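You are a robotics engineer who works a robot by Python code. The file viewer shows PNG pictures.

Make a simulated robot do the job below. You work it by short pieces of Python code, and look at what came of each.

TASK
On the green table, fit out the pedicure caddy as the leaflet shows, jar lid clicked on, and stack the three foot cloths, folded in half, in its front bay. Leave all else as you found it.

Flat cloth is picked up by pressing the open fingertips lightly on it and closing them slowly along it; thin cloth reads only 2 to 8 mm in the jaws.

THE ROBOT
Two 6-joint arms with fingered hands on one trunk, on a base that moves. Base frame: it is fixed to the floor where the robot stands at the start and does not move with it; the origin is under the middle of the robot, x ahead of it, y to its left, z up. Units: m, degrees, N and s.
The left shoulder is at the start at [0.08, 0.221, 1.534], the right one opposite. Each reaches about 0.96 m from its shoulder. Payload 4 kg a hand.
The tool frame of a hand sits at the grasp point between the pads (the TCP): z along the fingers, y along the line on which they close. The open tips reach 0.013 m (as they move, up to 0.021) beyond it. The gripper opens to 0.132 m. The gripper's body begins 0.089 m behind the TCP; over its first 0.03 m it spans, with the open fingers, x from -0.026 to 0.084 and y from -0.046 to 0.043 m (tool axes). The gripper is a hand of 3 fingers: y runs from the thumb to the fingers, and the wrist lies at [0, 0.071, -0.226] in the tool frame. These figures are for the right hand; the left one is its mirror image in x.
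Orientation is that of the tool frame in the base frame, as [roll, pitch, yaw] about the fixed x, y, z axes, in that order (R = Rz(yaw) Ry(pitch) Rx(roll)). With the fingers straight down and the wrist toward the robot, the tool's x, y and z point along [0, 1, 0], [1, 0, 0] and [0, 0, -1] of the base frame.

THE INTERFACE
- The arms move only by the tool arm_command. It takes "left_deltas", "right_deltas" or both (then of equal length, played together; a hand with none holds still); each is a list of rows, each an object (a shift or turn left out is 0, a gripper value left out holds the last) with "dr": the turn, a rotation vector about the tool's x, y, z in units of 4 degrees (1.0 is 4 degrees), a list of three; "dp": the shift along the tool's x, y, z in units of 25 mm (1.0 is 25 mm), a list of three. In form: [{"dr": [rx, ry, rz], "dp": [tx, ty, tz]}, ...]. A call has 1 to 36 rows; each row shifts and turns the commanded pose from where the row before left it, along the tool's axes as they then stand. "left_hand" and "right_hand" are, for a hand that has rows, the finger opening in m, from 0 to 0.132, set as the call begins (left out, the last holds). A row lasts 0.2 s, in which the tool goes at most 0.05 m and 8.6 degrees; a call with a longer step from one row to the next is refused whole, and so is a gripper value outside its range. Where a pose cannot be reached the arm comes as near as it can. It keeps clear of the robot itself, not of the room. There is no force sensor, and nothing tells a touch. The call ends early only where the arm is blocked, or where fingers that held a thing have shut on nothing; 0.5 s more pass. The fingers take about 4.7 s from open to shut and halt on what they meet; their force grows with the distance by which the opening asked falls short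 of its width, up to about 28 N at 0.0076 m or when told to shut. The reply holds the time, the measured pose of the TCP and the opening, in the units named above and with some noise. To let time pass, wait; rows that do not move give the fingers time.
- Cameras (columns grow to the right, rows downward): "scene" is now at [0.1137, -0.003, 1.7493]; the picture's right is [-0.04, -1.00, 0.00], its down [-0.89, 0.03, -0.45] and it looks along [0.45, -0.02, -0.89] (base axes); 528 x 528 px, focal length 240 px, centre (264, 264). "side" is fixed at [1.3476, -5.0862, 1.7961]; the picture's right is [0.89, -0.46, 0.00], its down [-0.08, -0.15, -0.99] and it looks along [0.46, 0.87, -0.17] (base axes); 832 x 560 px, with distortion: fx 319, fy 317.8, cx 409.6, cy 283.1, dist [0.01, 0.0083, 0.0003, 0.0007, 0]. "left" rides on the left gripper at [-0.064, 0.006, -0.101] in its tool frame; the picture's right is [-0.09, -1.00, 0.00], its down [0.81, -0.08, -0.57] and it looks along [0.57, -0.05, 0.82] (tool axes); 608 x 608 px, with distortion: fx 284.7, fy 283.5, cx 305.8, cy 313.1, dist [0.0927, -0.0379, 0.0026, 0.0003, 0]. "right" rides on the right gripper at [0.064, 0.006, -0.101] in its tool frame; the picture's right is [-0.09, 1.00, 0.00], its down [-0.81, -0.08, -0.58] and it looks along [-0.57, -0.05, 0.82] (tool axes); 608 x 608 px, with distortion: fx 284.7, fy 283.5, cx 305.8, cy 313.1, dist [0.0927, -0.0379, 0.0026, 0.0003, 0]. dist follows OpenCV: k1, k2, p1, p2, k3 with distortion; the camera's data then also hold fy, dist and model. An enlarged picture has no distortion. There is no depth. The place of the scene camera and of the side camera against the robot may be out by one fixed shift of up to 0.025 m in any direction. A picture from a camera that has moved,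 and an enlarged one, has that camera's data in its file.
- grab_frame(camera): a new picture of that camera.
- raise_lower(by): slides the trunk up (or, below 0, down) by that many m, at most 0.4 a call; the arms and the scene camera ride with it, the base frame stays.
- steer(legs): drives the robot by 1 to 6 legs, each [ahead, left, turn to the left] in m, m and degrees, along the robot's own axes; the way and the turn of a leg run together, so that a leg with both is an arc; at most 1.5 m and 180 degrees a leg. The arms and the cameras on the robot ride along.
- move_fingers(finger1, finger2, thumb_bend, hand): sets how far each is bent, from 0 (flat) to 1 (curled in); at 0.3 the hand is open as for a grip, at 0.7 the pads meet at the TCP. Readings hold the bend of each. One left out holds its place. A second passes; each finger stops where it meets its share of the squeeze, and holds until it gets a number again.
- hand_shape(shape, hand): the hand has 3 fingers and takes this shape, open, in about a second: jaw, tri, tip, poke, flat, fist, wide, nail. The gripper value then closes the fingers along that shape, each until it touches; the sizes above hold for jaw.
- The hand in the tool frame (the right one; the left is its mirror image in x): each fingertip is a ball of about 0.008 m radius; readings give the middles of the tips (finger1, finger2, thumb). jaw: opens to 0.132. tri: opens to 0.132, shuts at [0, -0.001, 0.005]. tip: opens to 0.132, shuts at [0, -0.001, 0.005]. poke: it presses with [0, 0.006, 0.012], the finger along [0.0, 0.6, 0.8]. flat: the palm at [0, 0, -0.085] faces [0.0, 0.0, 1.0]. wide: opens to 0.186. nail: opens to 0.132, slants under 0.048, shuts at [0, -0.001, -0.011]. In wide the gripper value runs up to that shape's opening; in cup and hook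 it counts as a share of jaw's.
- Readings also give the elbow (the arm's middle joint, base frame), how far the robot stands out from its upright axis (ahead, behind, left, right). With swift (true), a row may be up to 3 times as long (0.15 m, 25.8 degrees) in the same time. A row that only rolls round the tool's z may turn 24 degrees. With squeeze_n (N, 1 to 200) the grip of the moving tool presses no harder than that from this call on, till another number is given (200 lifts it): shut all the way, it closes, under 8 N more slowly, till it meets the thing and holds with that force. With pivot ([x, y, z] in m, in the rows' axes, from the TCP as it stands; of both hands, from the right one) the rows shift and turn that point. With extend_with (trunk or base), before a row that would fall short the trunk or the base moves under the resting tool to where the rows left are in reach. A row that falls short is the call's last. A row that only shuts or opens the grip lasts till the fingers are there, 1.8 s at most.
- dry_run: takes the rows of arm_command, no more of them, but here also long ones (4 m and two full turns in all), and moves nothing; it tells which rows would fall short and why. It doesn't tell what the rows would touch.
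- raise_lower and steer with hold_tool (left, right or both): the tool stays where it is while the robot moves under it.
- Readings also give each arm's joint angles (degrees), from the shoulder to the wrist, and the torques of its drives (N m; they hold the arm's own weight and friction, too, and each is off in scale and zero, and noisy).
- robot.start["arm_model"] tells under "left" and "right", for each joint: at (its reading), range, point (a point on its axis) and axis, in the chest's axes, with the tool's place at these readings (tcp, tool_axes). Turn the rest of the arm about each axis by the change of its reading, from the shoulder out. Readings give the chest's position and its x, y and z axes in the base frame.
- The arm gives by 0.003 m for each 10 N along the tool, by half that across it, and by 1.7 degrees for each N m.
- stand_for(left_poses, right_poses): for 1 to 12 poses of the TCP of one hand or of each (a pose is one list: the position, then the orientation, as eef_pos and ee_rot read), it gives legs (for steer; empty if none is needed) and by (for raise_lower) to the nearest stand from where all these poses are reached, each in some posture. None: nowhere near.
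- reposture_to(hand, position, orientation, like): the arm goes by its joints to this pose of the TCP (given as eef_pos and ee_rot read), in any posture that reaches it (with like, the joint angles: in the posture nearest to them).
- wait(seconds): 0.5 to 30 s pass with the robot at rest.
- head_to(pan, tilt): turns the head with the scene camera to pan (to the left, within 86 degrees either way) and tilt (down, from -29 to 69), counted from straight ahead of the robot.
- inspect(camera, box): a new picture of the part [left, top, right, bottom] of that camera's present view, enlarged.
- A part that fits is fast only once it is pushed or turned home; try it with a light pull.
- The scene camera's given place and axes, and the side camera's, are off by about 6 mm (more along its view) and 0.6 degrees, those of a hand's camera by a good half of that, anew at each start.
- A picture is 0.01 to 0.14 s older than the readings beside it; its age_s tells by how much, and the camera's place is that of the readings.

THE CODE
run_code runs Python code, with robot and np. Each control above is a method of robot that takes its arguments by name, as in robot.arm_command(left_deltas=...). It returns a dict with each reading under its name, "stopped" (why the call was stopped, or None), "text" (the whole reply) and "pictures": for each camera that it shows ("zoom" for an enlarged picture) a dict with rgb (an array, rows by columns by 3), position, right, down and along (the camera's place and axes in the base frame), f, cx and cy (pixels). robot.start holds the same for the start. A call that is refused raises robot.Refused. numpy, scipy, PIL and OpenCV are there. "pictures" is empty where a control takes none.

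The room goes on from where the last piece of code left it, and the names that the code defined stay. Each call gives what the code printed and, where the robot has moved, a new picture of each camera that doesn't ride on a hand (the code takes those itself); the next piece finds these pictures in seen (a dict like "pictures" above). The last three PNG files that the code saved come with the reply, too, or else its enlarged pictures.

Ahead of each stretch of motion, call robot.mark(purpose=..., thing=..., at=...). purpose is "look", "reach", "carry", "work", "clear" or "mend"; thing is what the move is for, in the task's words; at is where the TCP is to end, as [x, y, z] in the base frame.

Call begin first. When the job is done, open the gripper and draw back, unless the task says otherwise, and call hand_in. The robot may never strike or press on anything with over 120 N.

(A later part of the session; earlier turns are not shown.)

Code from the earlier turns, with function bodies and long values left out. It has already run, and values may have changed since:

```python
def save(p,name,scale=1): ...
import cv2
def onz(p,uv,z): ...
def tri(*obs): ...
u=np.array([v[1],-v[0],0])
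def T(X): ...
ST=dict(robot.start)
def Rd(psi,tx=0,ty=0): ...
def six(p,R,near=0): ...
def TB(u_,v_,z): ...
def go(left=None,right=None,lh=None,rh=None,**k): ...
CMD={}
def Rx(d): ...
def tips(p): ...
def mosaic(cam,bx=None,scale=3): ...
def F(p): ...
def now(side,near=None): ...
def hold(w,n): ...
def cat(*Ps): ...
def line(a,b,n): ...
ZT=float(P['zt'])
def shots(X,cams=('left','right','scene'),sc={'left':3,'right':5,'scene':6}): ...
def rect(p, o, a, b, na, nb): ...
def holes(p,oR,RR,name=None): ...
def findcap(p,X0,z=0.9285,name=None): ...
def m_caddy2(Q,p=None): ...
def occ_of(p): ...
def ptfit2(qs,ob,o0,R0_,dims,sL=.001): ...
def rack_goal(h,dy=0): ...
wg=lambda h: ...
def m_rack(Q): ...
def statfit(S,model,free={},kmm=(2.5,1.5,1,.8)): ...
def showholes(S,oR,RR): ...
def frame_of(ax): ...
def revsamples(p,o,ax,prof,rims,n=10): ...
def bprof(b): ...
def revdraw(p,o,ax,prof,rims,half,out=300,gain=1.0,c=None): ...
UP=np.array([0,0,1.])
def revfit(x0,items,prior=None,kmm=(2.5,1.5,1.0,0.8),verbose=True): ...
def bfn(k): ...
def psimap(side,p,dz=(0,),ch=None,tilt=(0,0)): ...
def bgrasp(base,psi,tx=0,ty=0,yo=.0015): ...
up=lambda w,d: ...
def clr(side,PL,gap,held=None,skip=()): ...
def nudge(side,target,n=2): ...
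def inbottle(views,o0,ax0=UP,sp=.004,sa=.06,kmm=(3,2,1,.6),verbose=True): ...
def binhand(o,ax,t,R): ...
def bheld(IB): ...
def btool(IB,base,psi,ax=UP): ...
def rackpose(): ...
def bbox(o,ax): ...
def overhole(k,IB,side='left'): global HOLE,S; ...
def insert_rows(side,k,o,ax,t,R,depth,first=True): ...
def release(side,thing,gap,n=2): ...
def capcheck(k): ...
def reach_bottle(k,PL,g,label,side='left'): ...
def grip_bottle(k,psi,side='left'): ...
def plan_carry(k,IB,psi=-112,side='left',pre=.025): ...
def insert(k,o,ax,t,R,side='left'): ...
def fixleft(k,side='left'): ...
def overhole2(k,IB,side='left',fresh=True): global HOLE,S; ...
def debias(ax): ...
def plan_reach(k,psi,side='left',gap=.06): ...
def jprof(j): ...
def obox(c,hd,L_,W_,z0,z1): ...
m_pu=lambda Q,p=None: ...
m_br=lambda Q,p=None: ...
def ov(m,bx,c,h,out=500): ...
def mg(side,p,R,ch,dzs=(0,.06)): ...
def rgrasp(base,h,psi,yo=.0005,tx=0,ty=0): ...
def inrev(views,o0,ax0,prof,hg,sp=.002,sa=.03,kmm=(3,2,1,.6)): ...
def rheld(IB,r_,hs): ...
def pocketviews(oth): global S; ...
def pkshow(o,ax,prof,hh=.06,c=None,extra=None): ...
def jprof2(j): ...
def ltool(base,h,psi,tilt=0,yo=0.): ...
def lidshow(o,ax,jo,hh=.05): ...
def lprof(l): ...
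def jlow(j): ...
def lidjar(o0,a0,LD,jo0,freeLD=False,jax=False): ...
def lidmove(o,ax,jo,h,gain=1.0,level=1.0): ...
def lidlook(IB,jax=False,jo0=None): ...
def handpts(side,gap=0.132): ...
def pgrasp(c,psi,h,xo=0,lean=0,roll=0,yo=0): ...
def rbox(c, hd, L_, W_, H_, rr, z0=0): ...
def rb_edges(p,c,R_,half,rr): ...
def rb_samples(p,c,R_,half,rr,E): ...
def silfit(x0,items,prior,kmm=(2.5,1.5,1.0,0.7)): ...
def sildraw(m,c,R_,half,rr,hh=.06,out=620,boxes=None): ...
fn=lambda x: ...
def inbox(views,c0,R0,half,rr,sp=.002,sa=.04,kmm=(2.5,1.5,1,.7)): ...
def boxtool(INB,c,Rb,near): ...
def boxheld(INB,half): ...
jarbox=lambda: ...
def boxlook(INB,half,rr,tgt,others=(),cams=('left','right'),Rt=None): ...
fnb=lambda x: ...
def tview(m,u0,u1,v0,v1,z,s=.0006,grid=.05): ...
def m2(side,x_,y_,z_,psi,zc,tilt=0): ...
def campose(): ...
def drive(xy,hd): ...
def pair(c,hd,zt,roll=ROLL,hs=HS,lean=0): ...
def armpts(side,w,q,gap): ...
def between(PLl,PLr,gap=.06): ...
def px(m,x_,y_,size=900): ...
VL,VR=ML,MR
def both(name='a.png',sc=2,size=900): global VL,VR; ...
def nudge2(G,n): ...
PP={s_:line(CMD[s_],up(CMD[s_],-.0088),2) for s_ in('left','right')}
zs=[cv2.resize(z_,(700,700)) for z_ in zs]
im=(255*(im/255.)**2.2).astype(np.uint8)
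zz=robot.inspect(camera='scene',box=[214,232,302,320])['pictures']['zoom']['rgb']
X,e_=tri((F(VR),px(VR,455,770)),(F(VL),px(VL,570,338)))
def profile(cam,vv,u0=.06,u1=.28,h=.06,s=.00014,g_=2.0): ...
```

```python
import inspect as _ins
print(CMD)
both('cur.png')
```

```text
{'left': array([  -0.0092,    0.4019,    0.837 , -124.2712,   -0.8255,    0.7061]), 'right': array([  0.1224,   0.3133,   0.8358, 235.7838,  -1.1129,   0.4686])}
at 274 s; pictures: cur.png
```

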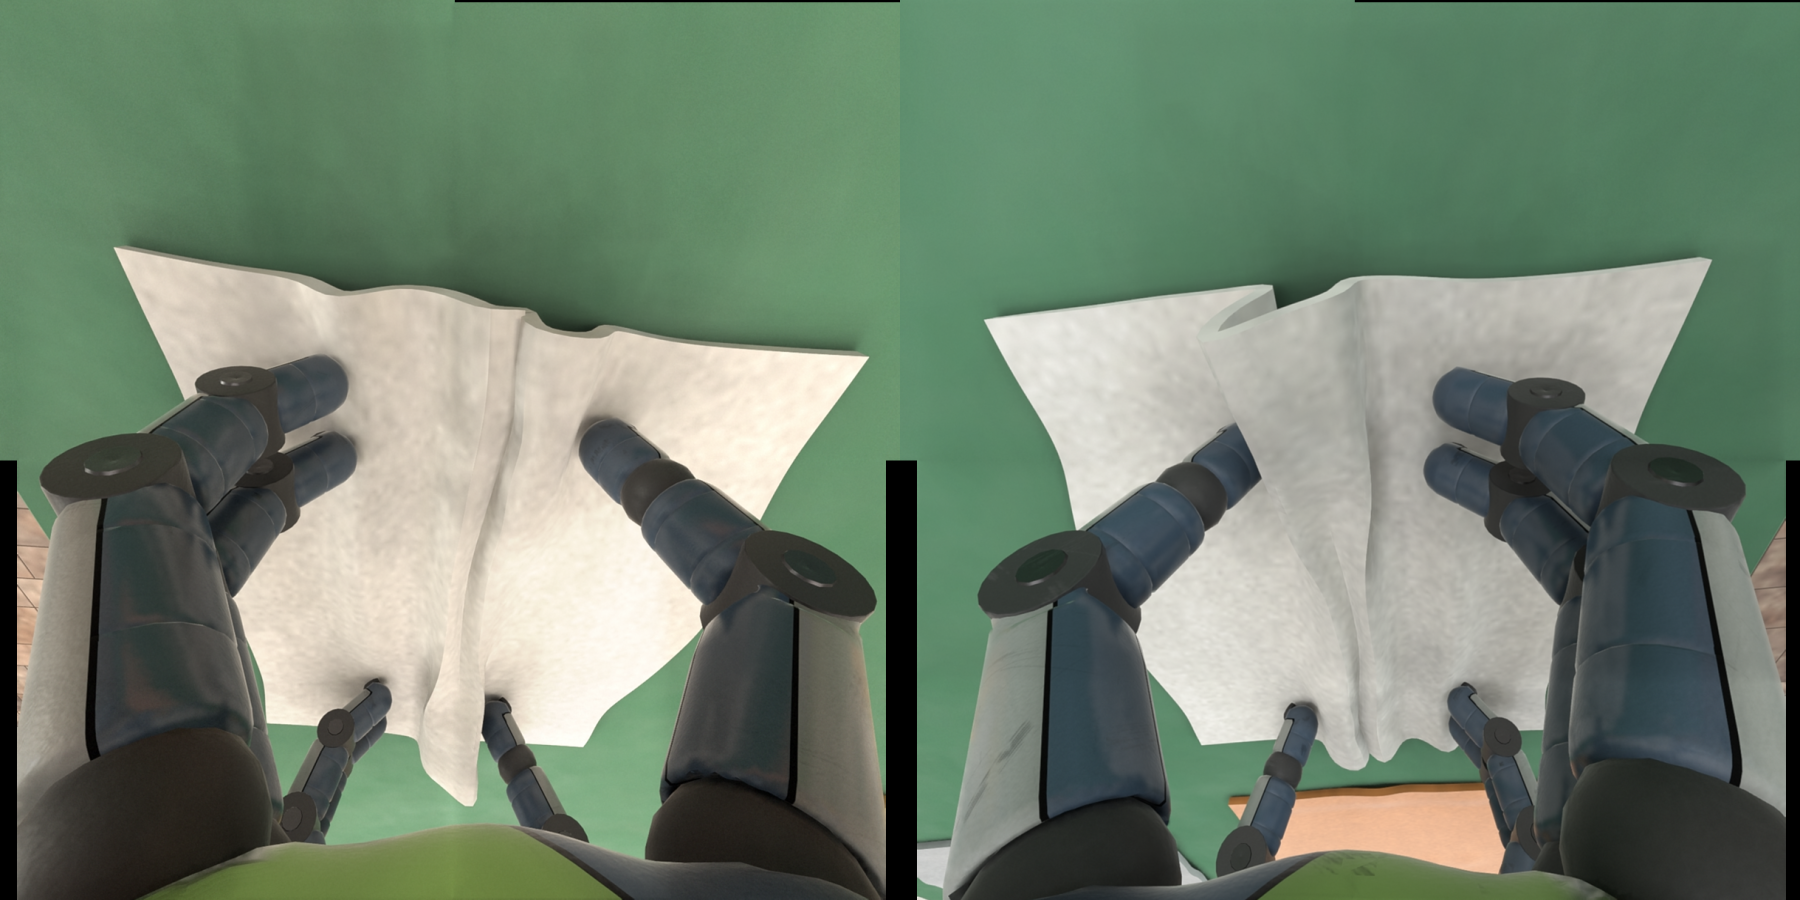

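```python
m=mosaic('scene',None,3);m['tag']='x'
save(m['rgb'],'scene.png')
a=profile('left',1.082);b=profile('right',0.842)
save(np.vstack([a,b]),'prof.png')
print(ST.keys())
print(now('left'),now('right'))
print(T(now('left')[:3]),T(now('right')[:3]))
print({k:ST[k] for k in ST if 'tip' in k or 'bend' in k or 'gap' in k})
```

```text
dict_keys(['stopped', 'text', 't', 'left_eef_pos', 'left_ee_rot', 'left_finger_gap', 'left_shape', 'left_bend', 'left_fingertips', 'left_joint angles', 'left_joint torques', 'left_elbow', 'right_eef_pos', 'right_ee_rot', 'right_finger_gap', 'right_shape', 'right_bend', 'right_fingertips', 'right_joint angles', 'right_joint torques', 'right_elbow', 'trunk travel left (down, up)', 'robot x, y, heading', 'stands out', 'chest position', 'chest axes', 'head pan, tilt', 'pictures', 'arm_model', "left joints allow a turn about the tool's z of", "right joints allow a turn about the tool's z of"])
[  -0.0107    0.4018    0.8371 -124.1234   -1.0879    0.581 ] [  0.1219   0.312    0.8378 235.757   -1.1584   0.5172]
[0.1618 1.0434] [0.162  0.8832]
{'left_finger_gap': 0.0651, 'left_bend': [0.5, 0.51, 0.49], 'left_fingertips': [[-0.012, 0.0411, 0.0042], [0.0122, 0.0395, 0.005], [-0.0002, -0.0427, 0.0039]], 'right_finger_gap': 0.0462, 'right_bend': [0.57, 0.58, 0.55], 'right_fingertips': [[0.0115, 0.0302, 0.0048], [-0.0119, 0.0279, 0.0055], [-0.0002, -0.0329, 0.0037]]}
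at 274 s; pictures: scene.png, prof.png
```

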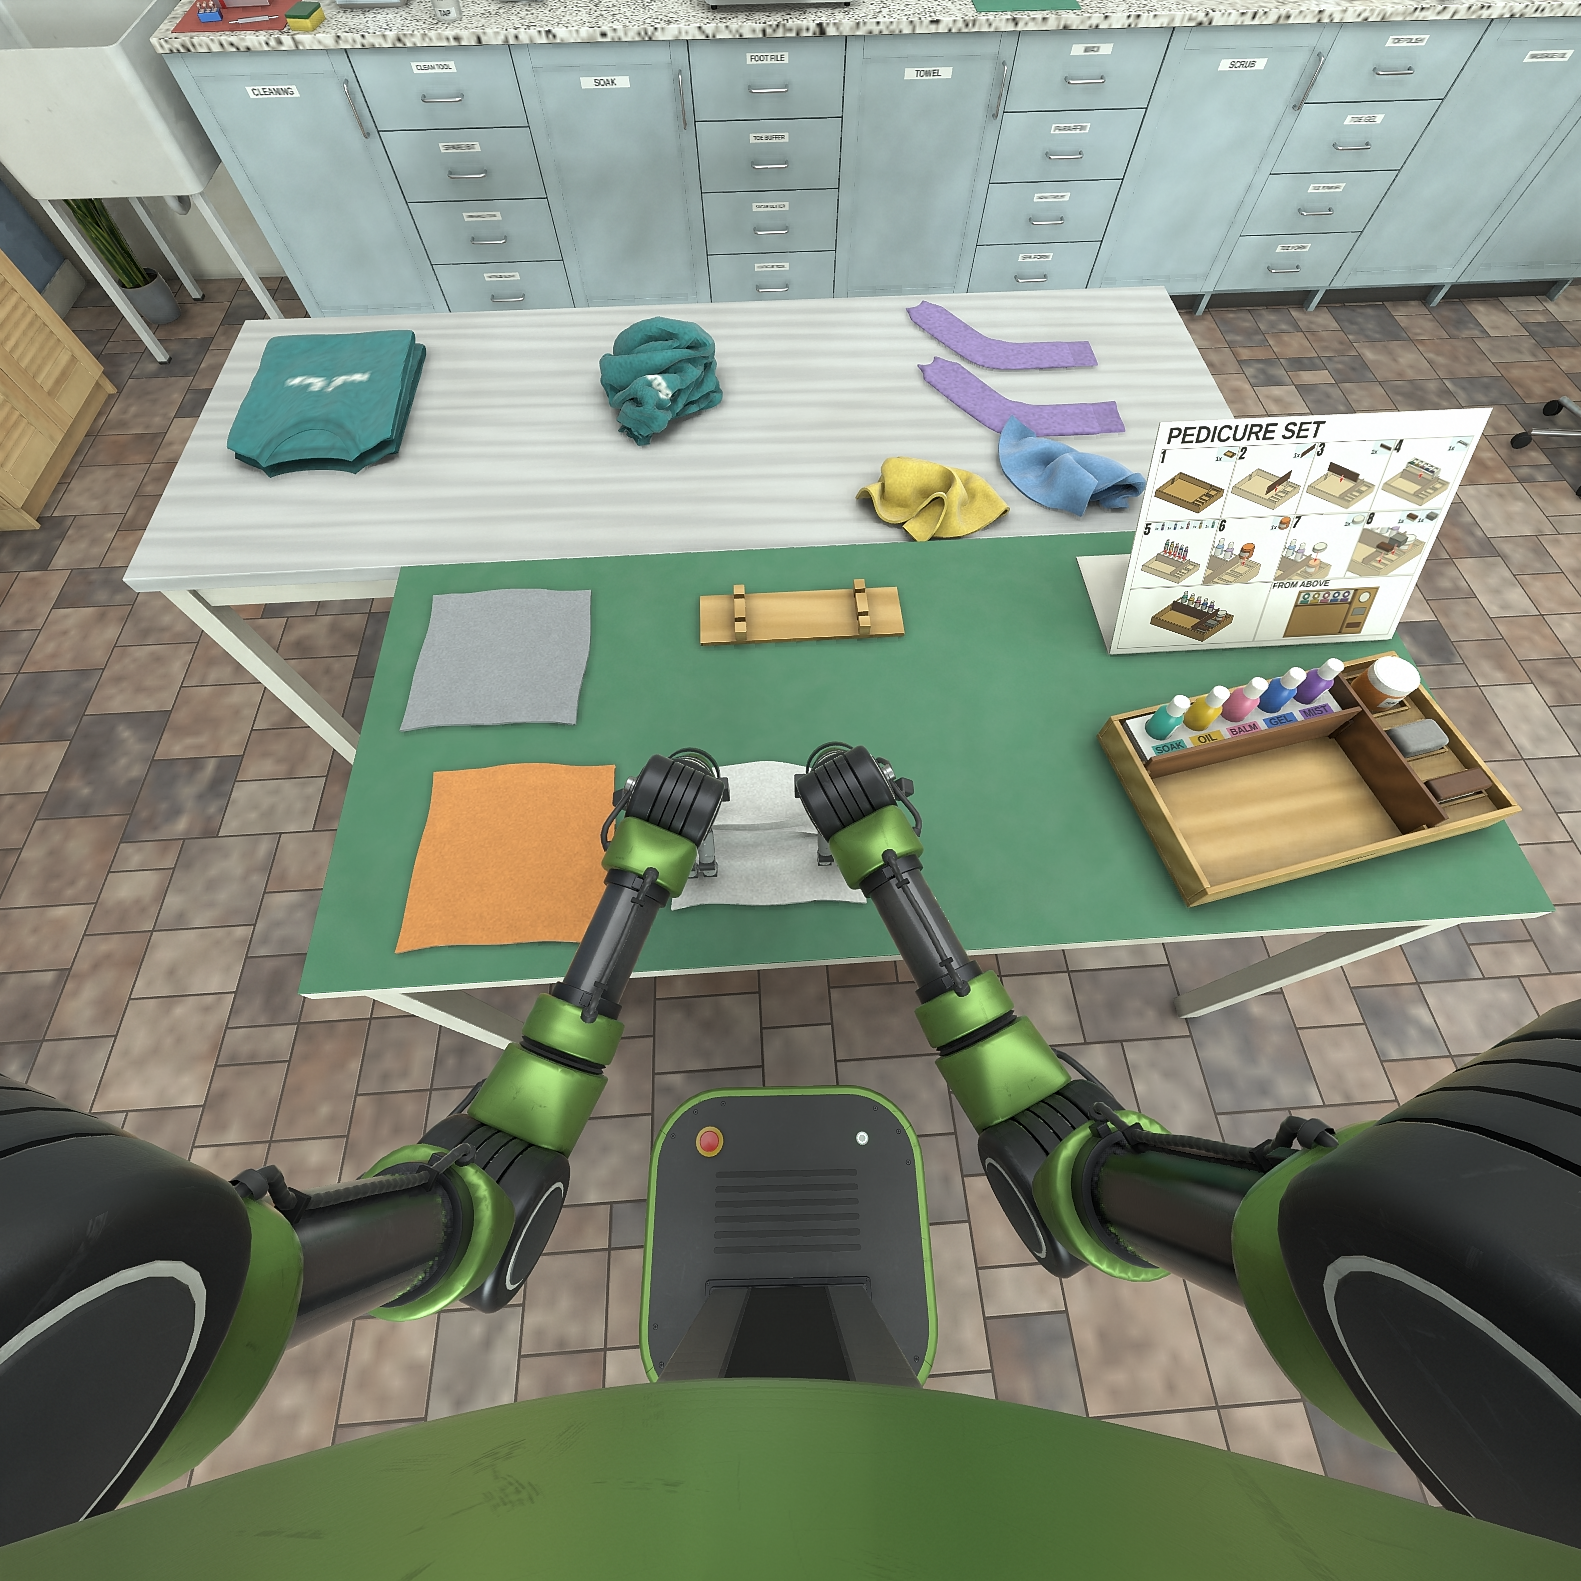

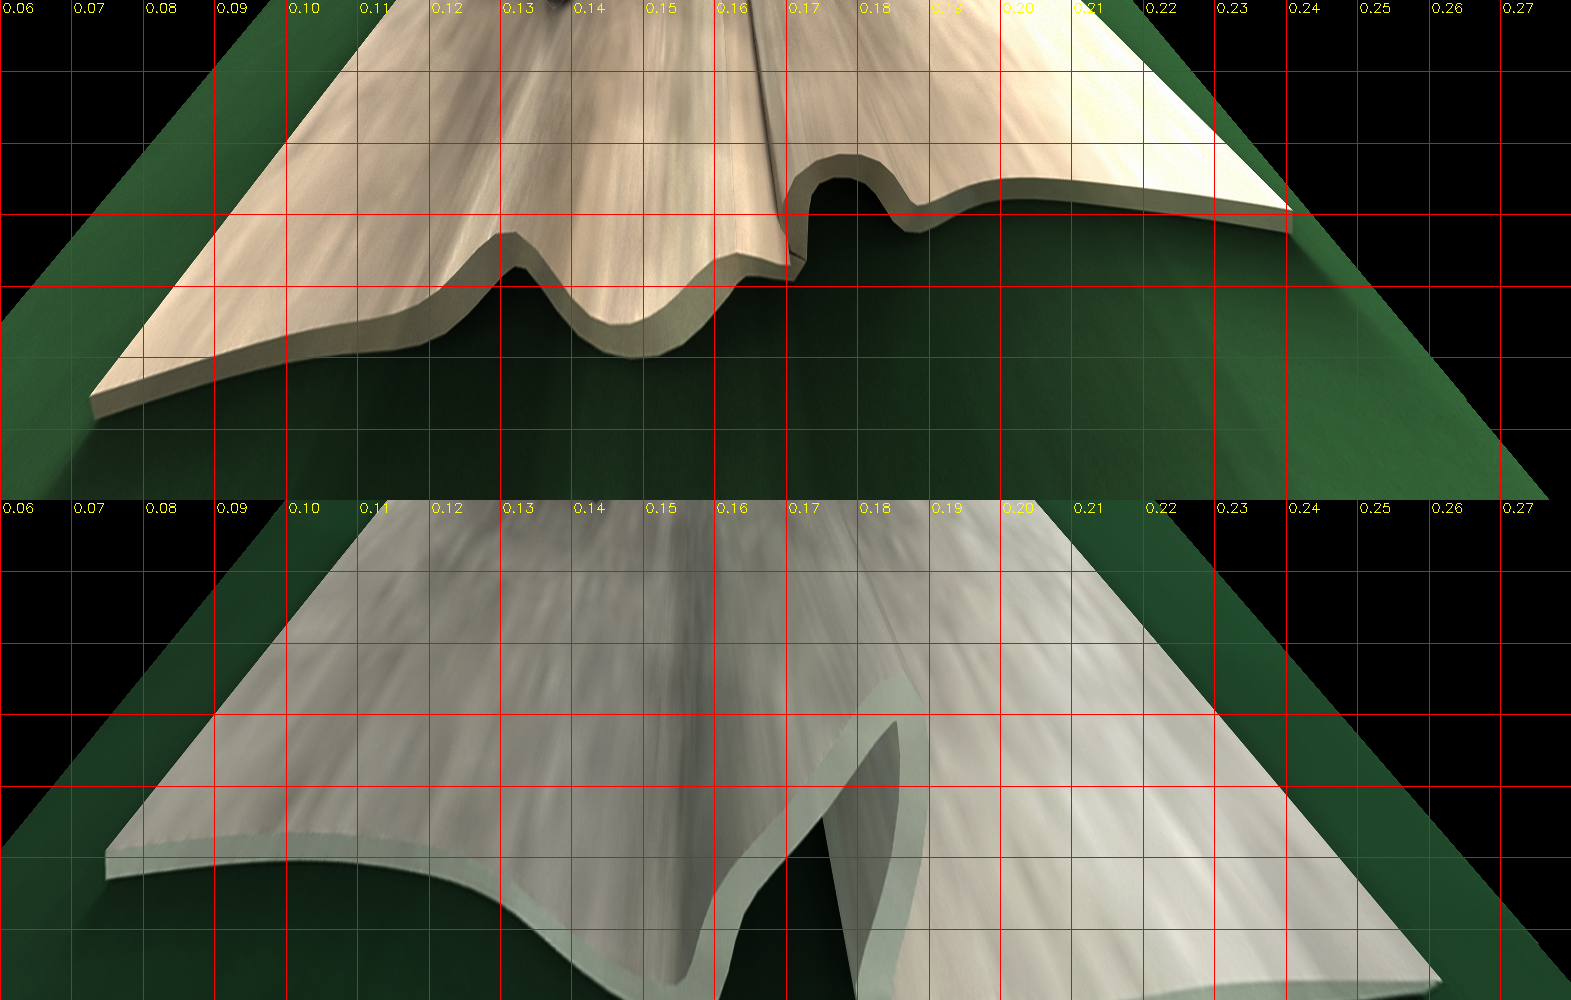

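```python
robot.mark(purpose='mend',thing='white foot cloth',at=[float(x) for x in CMD['right'][:3]])
Pl=cat(line(CMD['left'],up(CMD['left'],.0006),2),hold(up(CMD['left'],.0006),3))
Pr=cat(line(CMD['right'],up(CMD['right'],.0018),2),hold(up(CMD['right'],.0018),3))
r=go(left=Pl,right=Pr,lh=.110,rh=.104)
print(r['left_fingertips'],r['right_fingertips'])
both('cur.png')
```

```text
t 276.3 stopped None
left at [  -0.0111    0.4024    0.8373 -124.101    -0.9669    0.5339] err [-1.9  0.5 -0.3  0.2 -0.1 -0.2] gap 0.0873 q [-20.9, -4.0, 0.0, 99.4, -15.9, -59.5, -154.2]
right at [  0.1221   0.313    0.8391 235.7979  -1.1049   0.5091] err [-0.3 -0.3  1.5  0.   0.   0. ] gap 0.1038 q [-24.7, -1.6, 0.0, 97.2, -17.0, -60.3, -152.8]
[[-0.0117, 0.0515, 0.0058], [0.0113, 0.0514, 0.0053], [0.0005, -0.0528, 0.004]] [[0.0119, 0.0599, 0.0043], [-0.0121, 0.0603, 0.005], [0.0005, -0.0607, 0.0038]]
at 276 s; pictures: scene, side, cur.png
```

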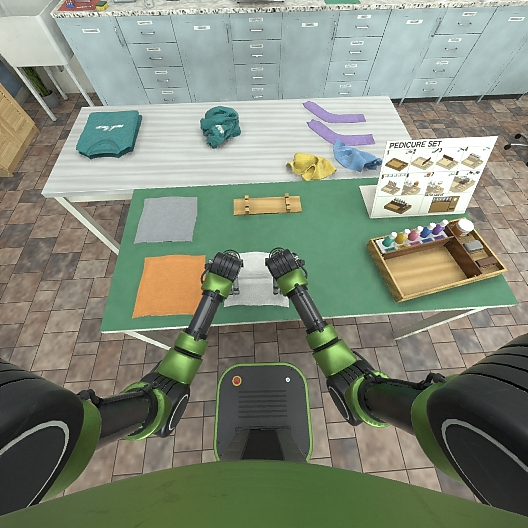

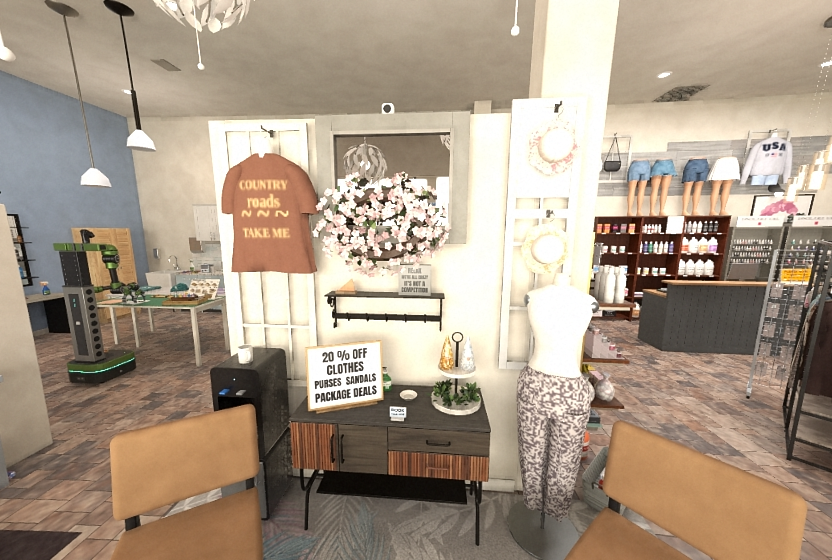

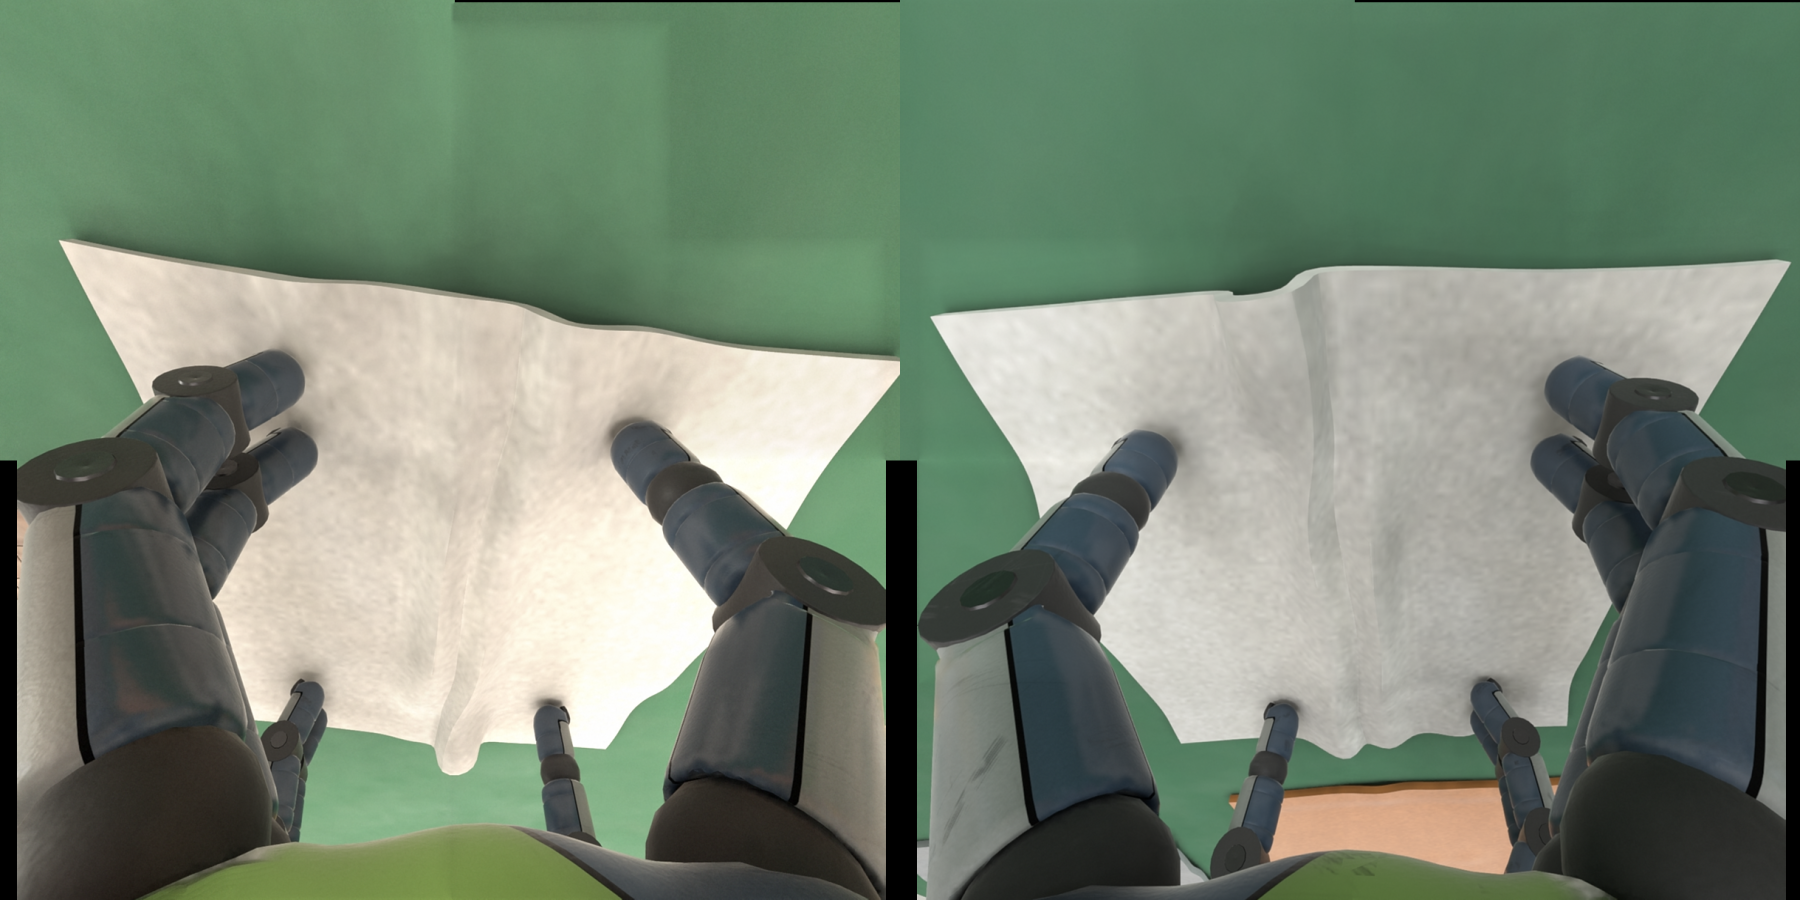

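```python
zc=ZT+.004
for nm,m,pts in(('L',VL,[(60,241),(915,360),(606,749)]),('R',VR,[(931-900,317),(1790-900,262),(1181-900,743),(1567-900,726)])):
    for p_ in pts:
        print(nm,p_,T(onz(F(m),px(m,*p_),zc)).round(4))
a=tview(VL,.03,.31,.82,1.11,zc,.0004);b=tview(VR,.03,.31,.82,1.11,zc,.0004)
save(np.hstack([a,b]),'top.png')
a=profile('left',.842,h=.04);b=profile('right',1.08,h=.04)
save(np.vstack([a,b]),'prof.png')
```

```text
L (60, 241) [0.0597 1.0818]
L (915, 360) [0.2807 1.0753]
L (606, 749) [0.2682 0.8398]
R (31, 317) [0.2668 0.8383]
R (890, 262) [0.0486 0.8463]
R (281, 743) [0.2796 1.0739]
R (667, 726) [0.0578 1.0826]
at 276 s; pictures: top.png, prof.png
```

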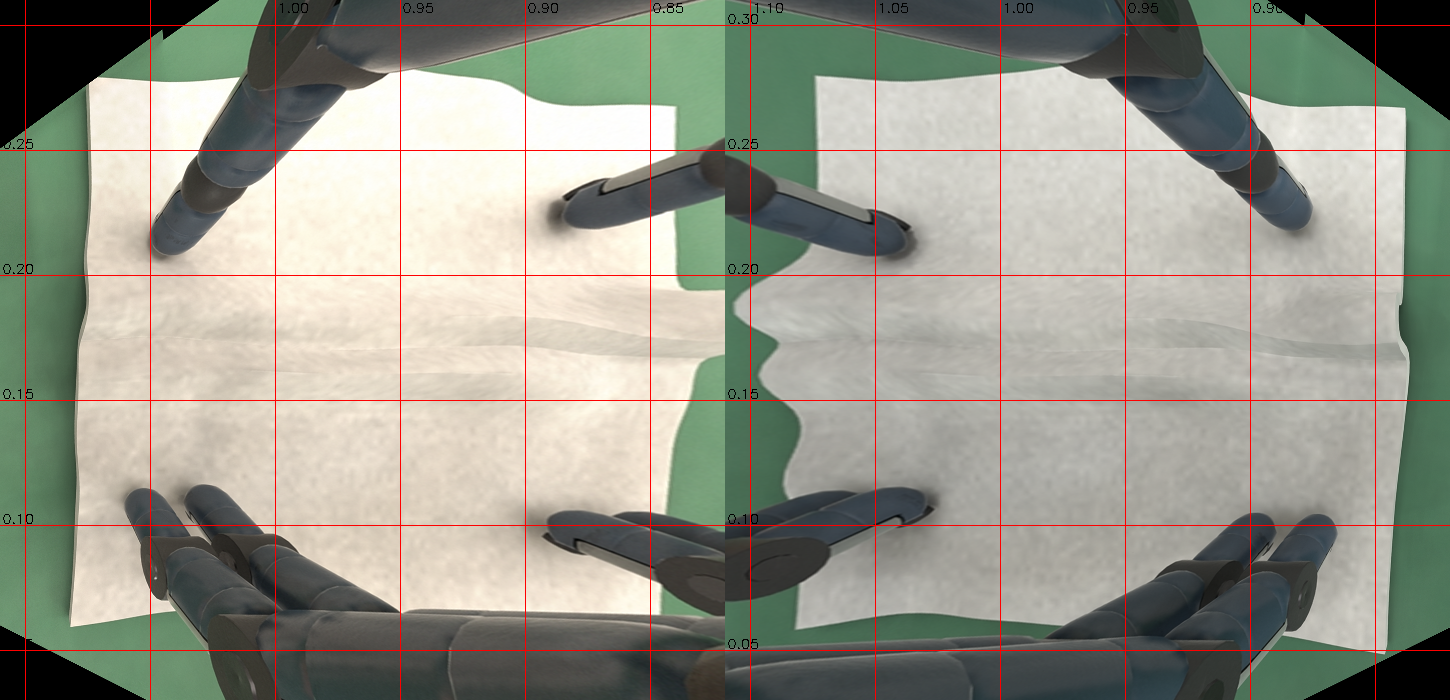

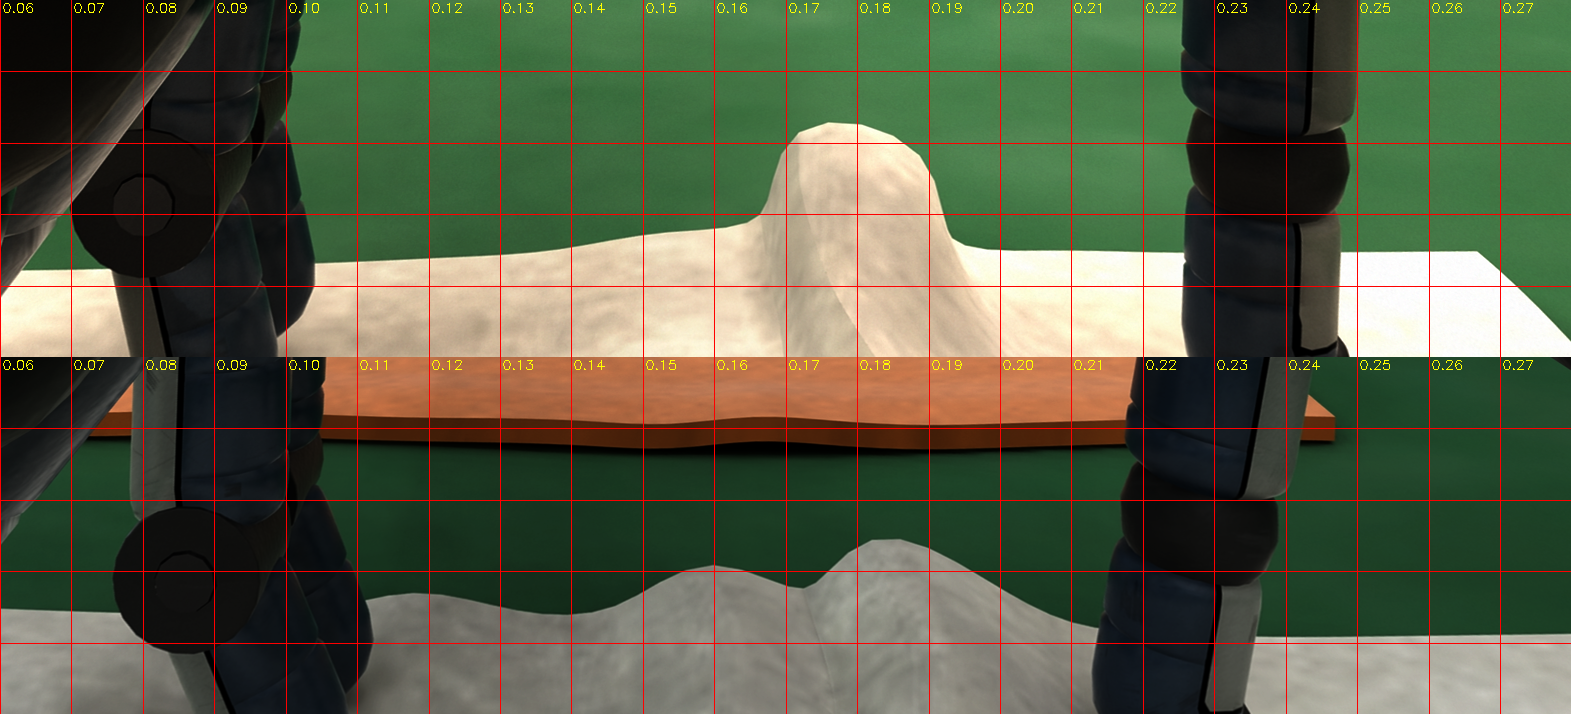

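```python
Pl=cat(line(CMD['left'],up(CMD['left'],.0007),1),hold(up(CMD['left'],.0007),3))
Pr=cat(line(CMD['right'],up(CMD['right'],-.0010),1),hold(up(CMD['right'],-.0010),3))
r=go(left=Pl,right=Pr,lh=.114,rh=.130)
print(r['left_fingertips'],r['right_fingertips'])
both('cur.png')
a=profile('left',.842,h=.04);b=profile('right',1.08,h=.04)
save(np.vstack([a,b]),'prof.png')
a=tview(VL,.03,.31,.82,1.11,zc,.0004);b=tview(VR,.03,.31,.82,1.11,zc,.0004)
save(np.hstack([a,b]),'top.png')
```

```text
t 278.3 stopped None
left at [  -0.0114    0.4018    0.8384 -124.201    -0.966     0.5356] err [-2.2 -0.1  0.1  0.1 -0.1 -0.2] gap 0.1017 q [-20.9, -4.0, 0.0, 99.6, -15.9, -59.7, -154.2]
right at [  0.1218   0.3127   0.8387 235.7979  -1.1049   0.5091] err [-0.6 -0.6  2.1  0.   0.   0. ] gap 0.129 q [-24.8, -1.6, 0.0, 97.1, -17.0, -60.2, -152.8]
[[-0.0121, 0.0552, 0.0063], [0.0109, 0.0546, 0.0069], [-0.0006, -0.0555, 0.005]] [[0.0122, 0.0725, 0.0053], [-0.0118, 0.0734, 0.0049], [-0.0004, -0.0735, 0.0043]]
at 278 s; pictures: scene, side, cur.png, prof.png, top.png
```

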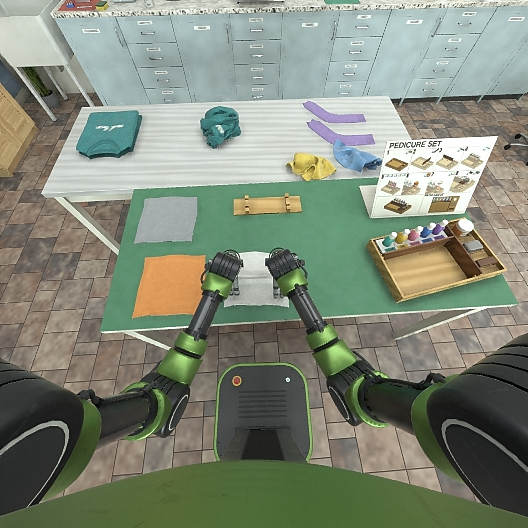

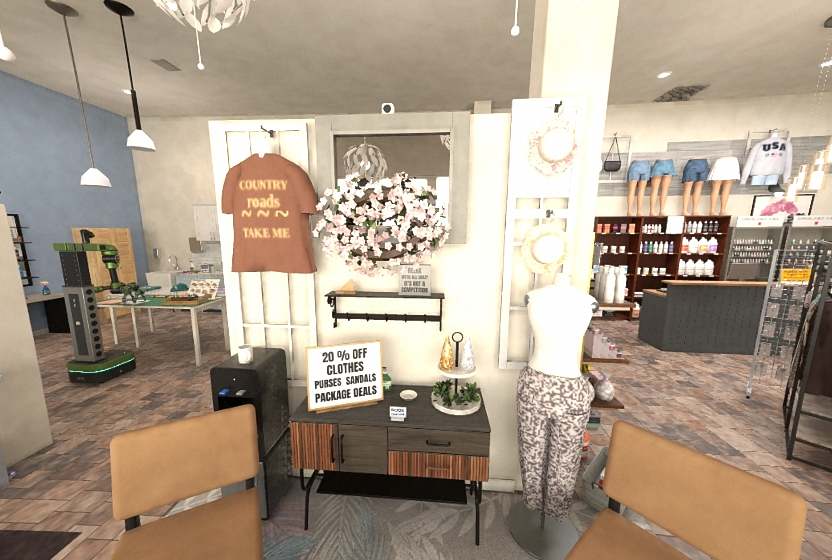

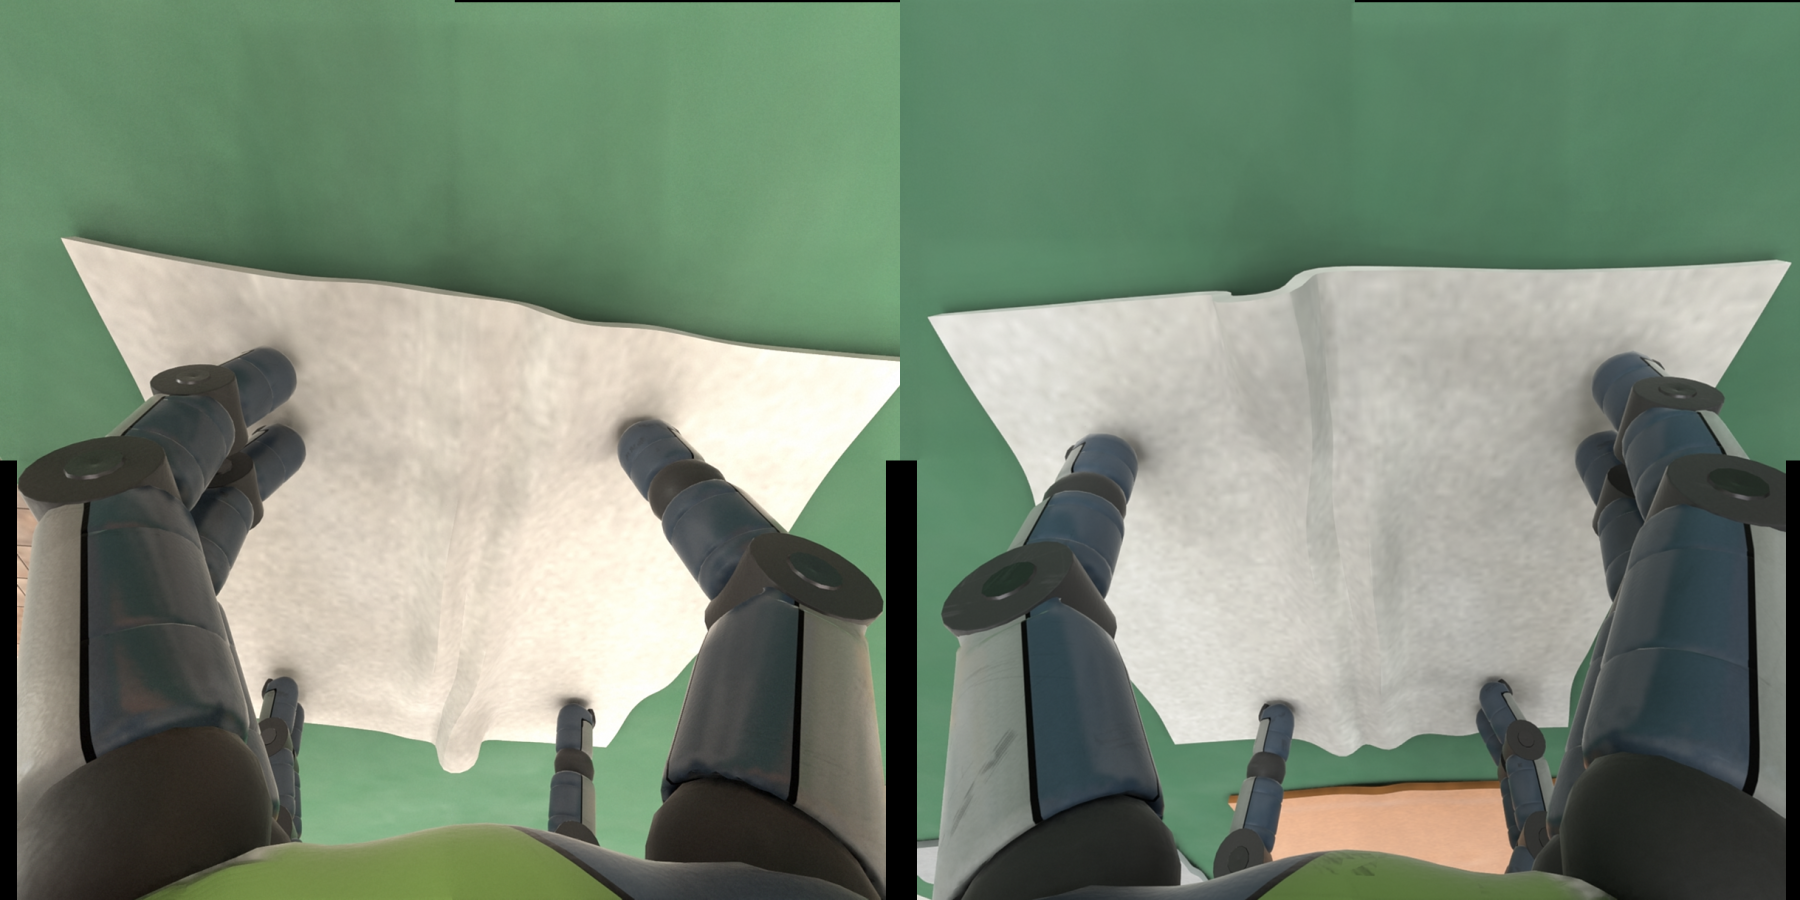

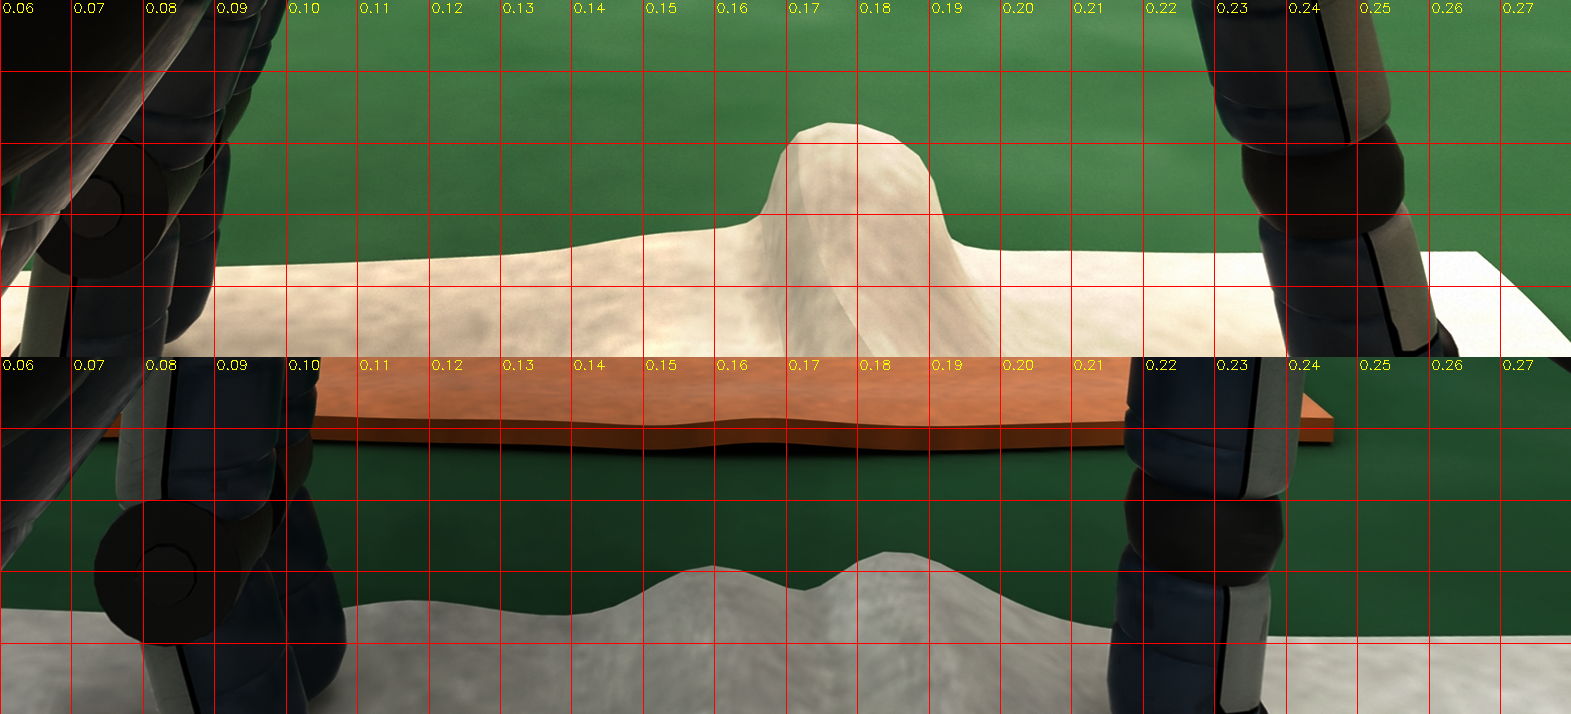

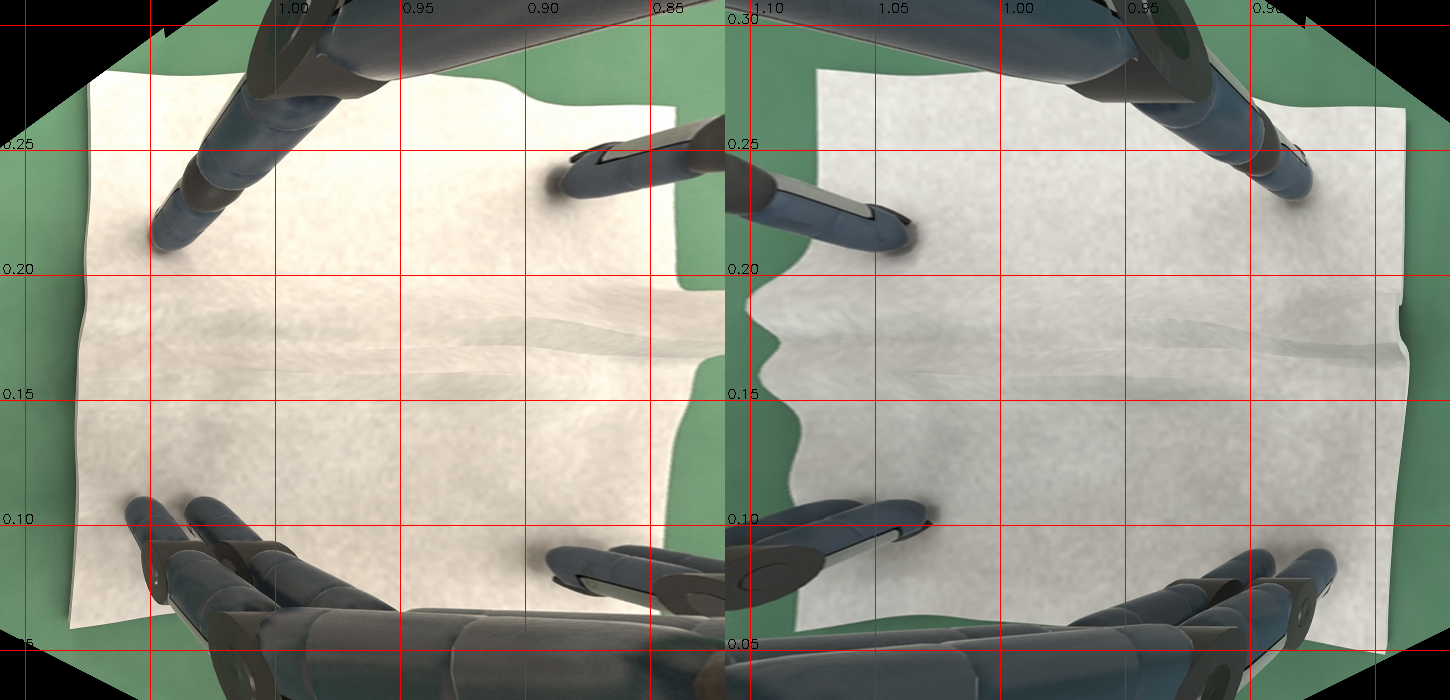

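```python
def about(w,pt_tool,a,d=np.zeros(3)):
    R=Rd(*w[3:]);R2=R@Rx(a);p=w[:3]+R@pt_tool-R2@pt_tool+d
    return six(p,R2,w[3])
PP={}
for s_,dz,du in(('left',-.0007,.017),('right',-.002,.022)):
    w=CMD[s_];th=np.array(ST[s_+'_fingertips'][2])
    a=about(w,th,-3.0,np.array([0,0,dz]));b=a+np.r_[u*du,0,0,0]
    PP[s_]=cat(line(w,a,2),line(a,b,4))
    print(s_,a.round(4),b.round(4))
robot.mark(purpose='mend',thing='white foot cloth',at=[float(x) for x in PP['right'][-1][:3]])
r=go(**PP)
print(r['left_fingertips'],r['right_fingertips'],r['left_finger_gap'])
both('cur.png')
a=profile('left',.842,h=.04);b=profile('right',1.08,h=.04)
save(np.vstack([a,b]),'prof.png')
a=tview(VL,.03,.31,.82,1.11,zc,.0004);b=tview(VR,.03,.31,.82,1.11,zc,.0004)
save(np.hstack([a,b]),'top.png')
```

```text
left [  -0.009     0.4022    0.8405 -124.2681   -3.3047    2.3953] [   0.0005    0.4163    0.8405 -124.2681   -3.3047    2.3953]
right [  0.1226   0.3137   0.8384 235.7776  -3.5935   2.1558] [  0.135    0.3319   0.8384 235.7776  -3.5935   2.1558]
t 280.2 stopped None
left at [  -0.0008    0.4163    0.84   -124.1967   -3.0868    2.2185] err [-1.3 -0.  -0.5  0.1  0.2 -0.2] gap 0.1146 q [-19.4, 0.1, 0.0, 95.9, -13.8, -62.3, -156.6]
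right at [  0.135    0.3311   0.8405 235.7966  -3.2817   2.1095] err [-0.  -0.8  2.1  0.   0.3 -0. ] gap 0.1296 q [-22.7, 3.0, 0.0, 92.7, -14.2, -62.2, -155.8]
[[-0.012, 0.0647, 0.0049], [0.0121, 0.0649, 0.0046], [0.0001, -0.0678, 0.0044]] [[0.0122, 0.0725, 0.0053], [-0.0118, 0.0734, 0.0049], [-0.0004, -0.0735, 0.0043]] 0.1146
at 280 s; pictures: scene, side, cur.png, prof.png, top.png
```

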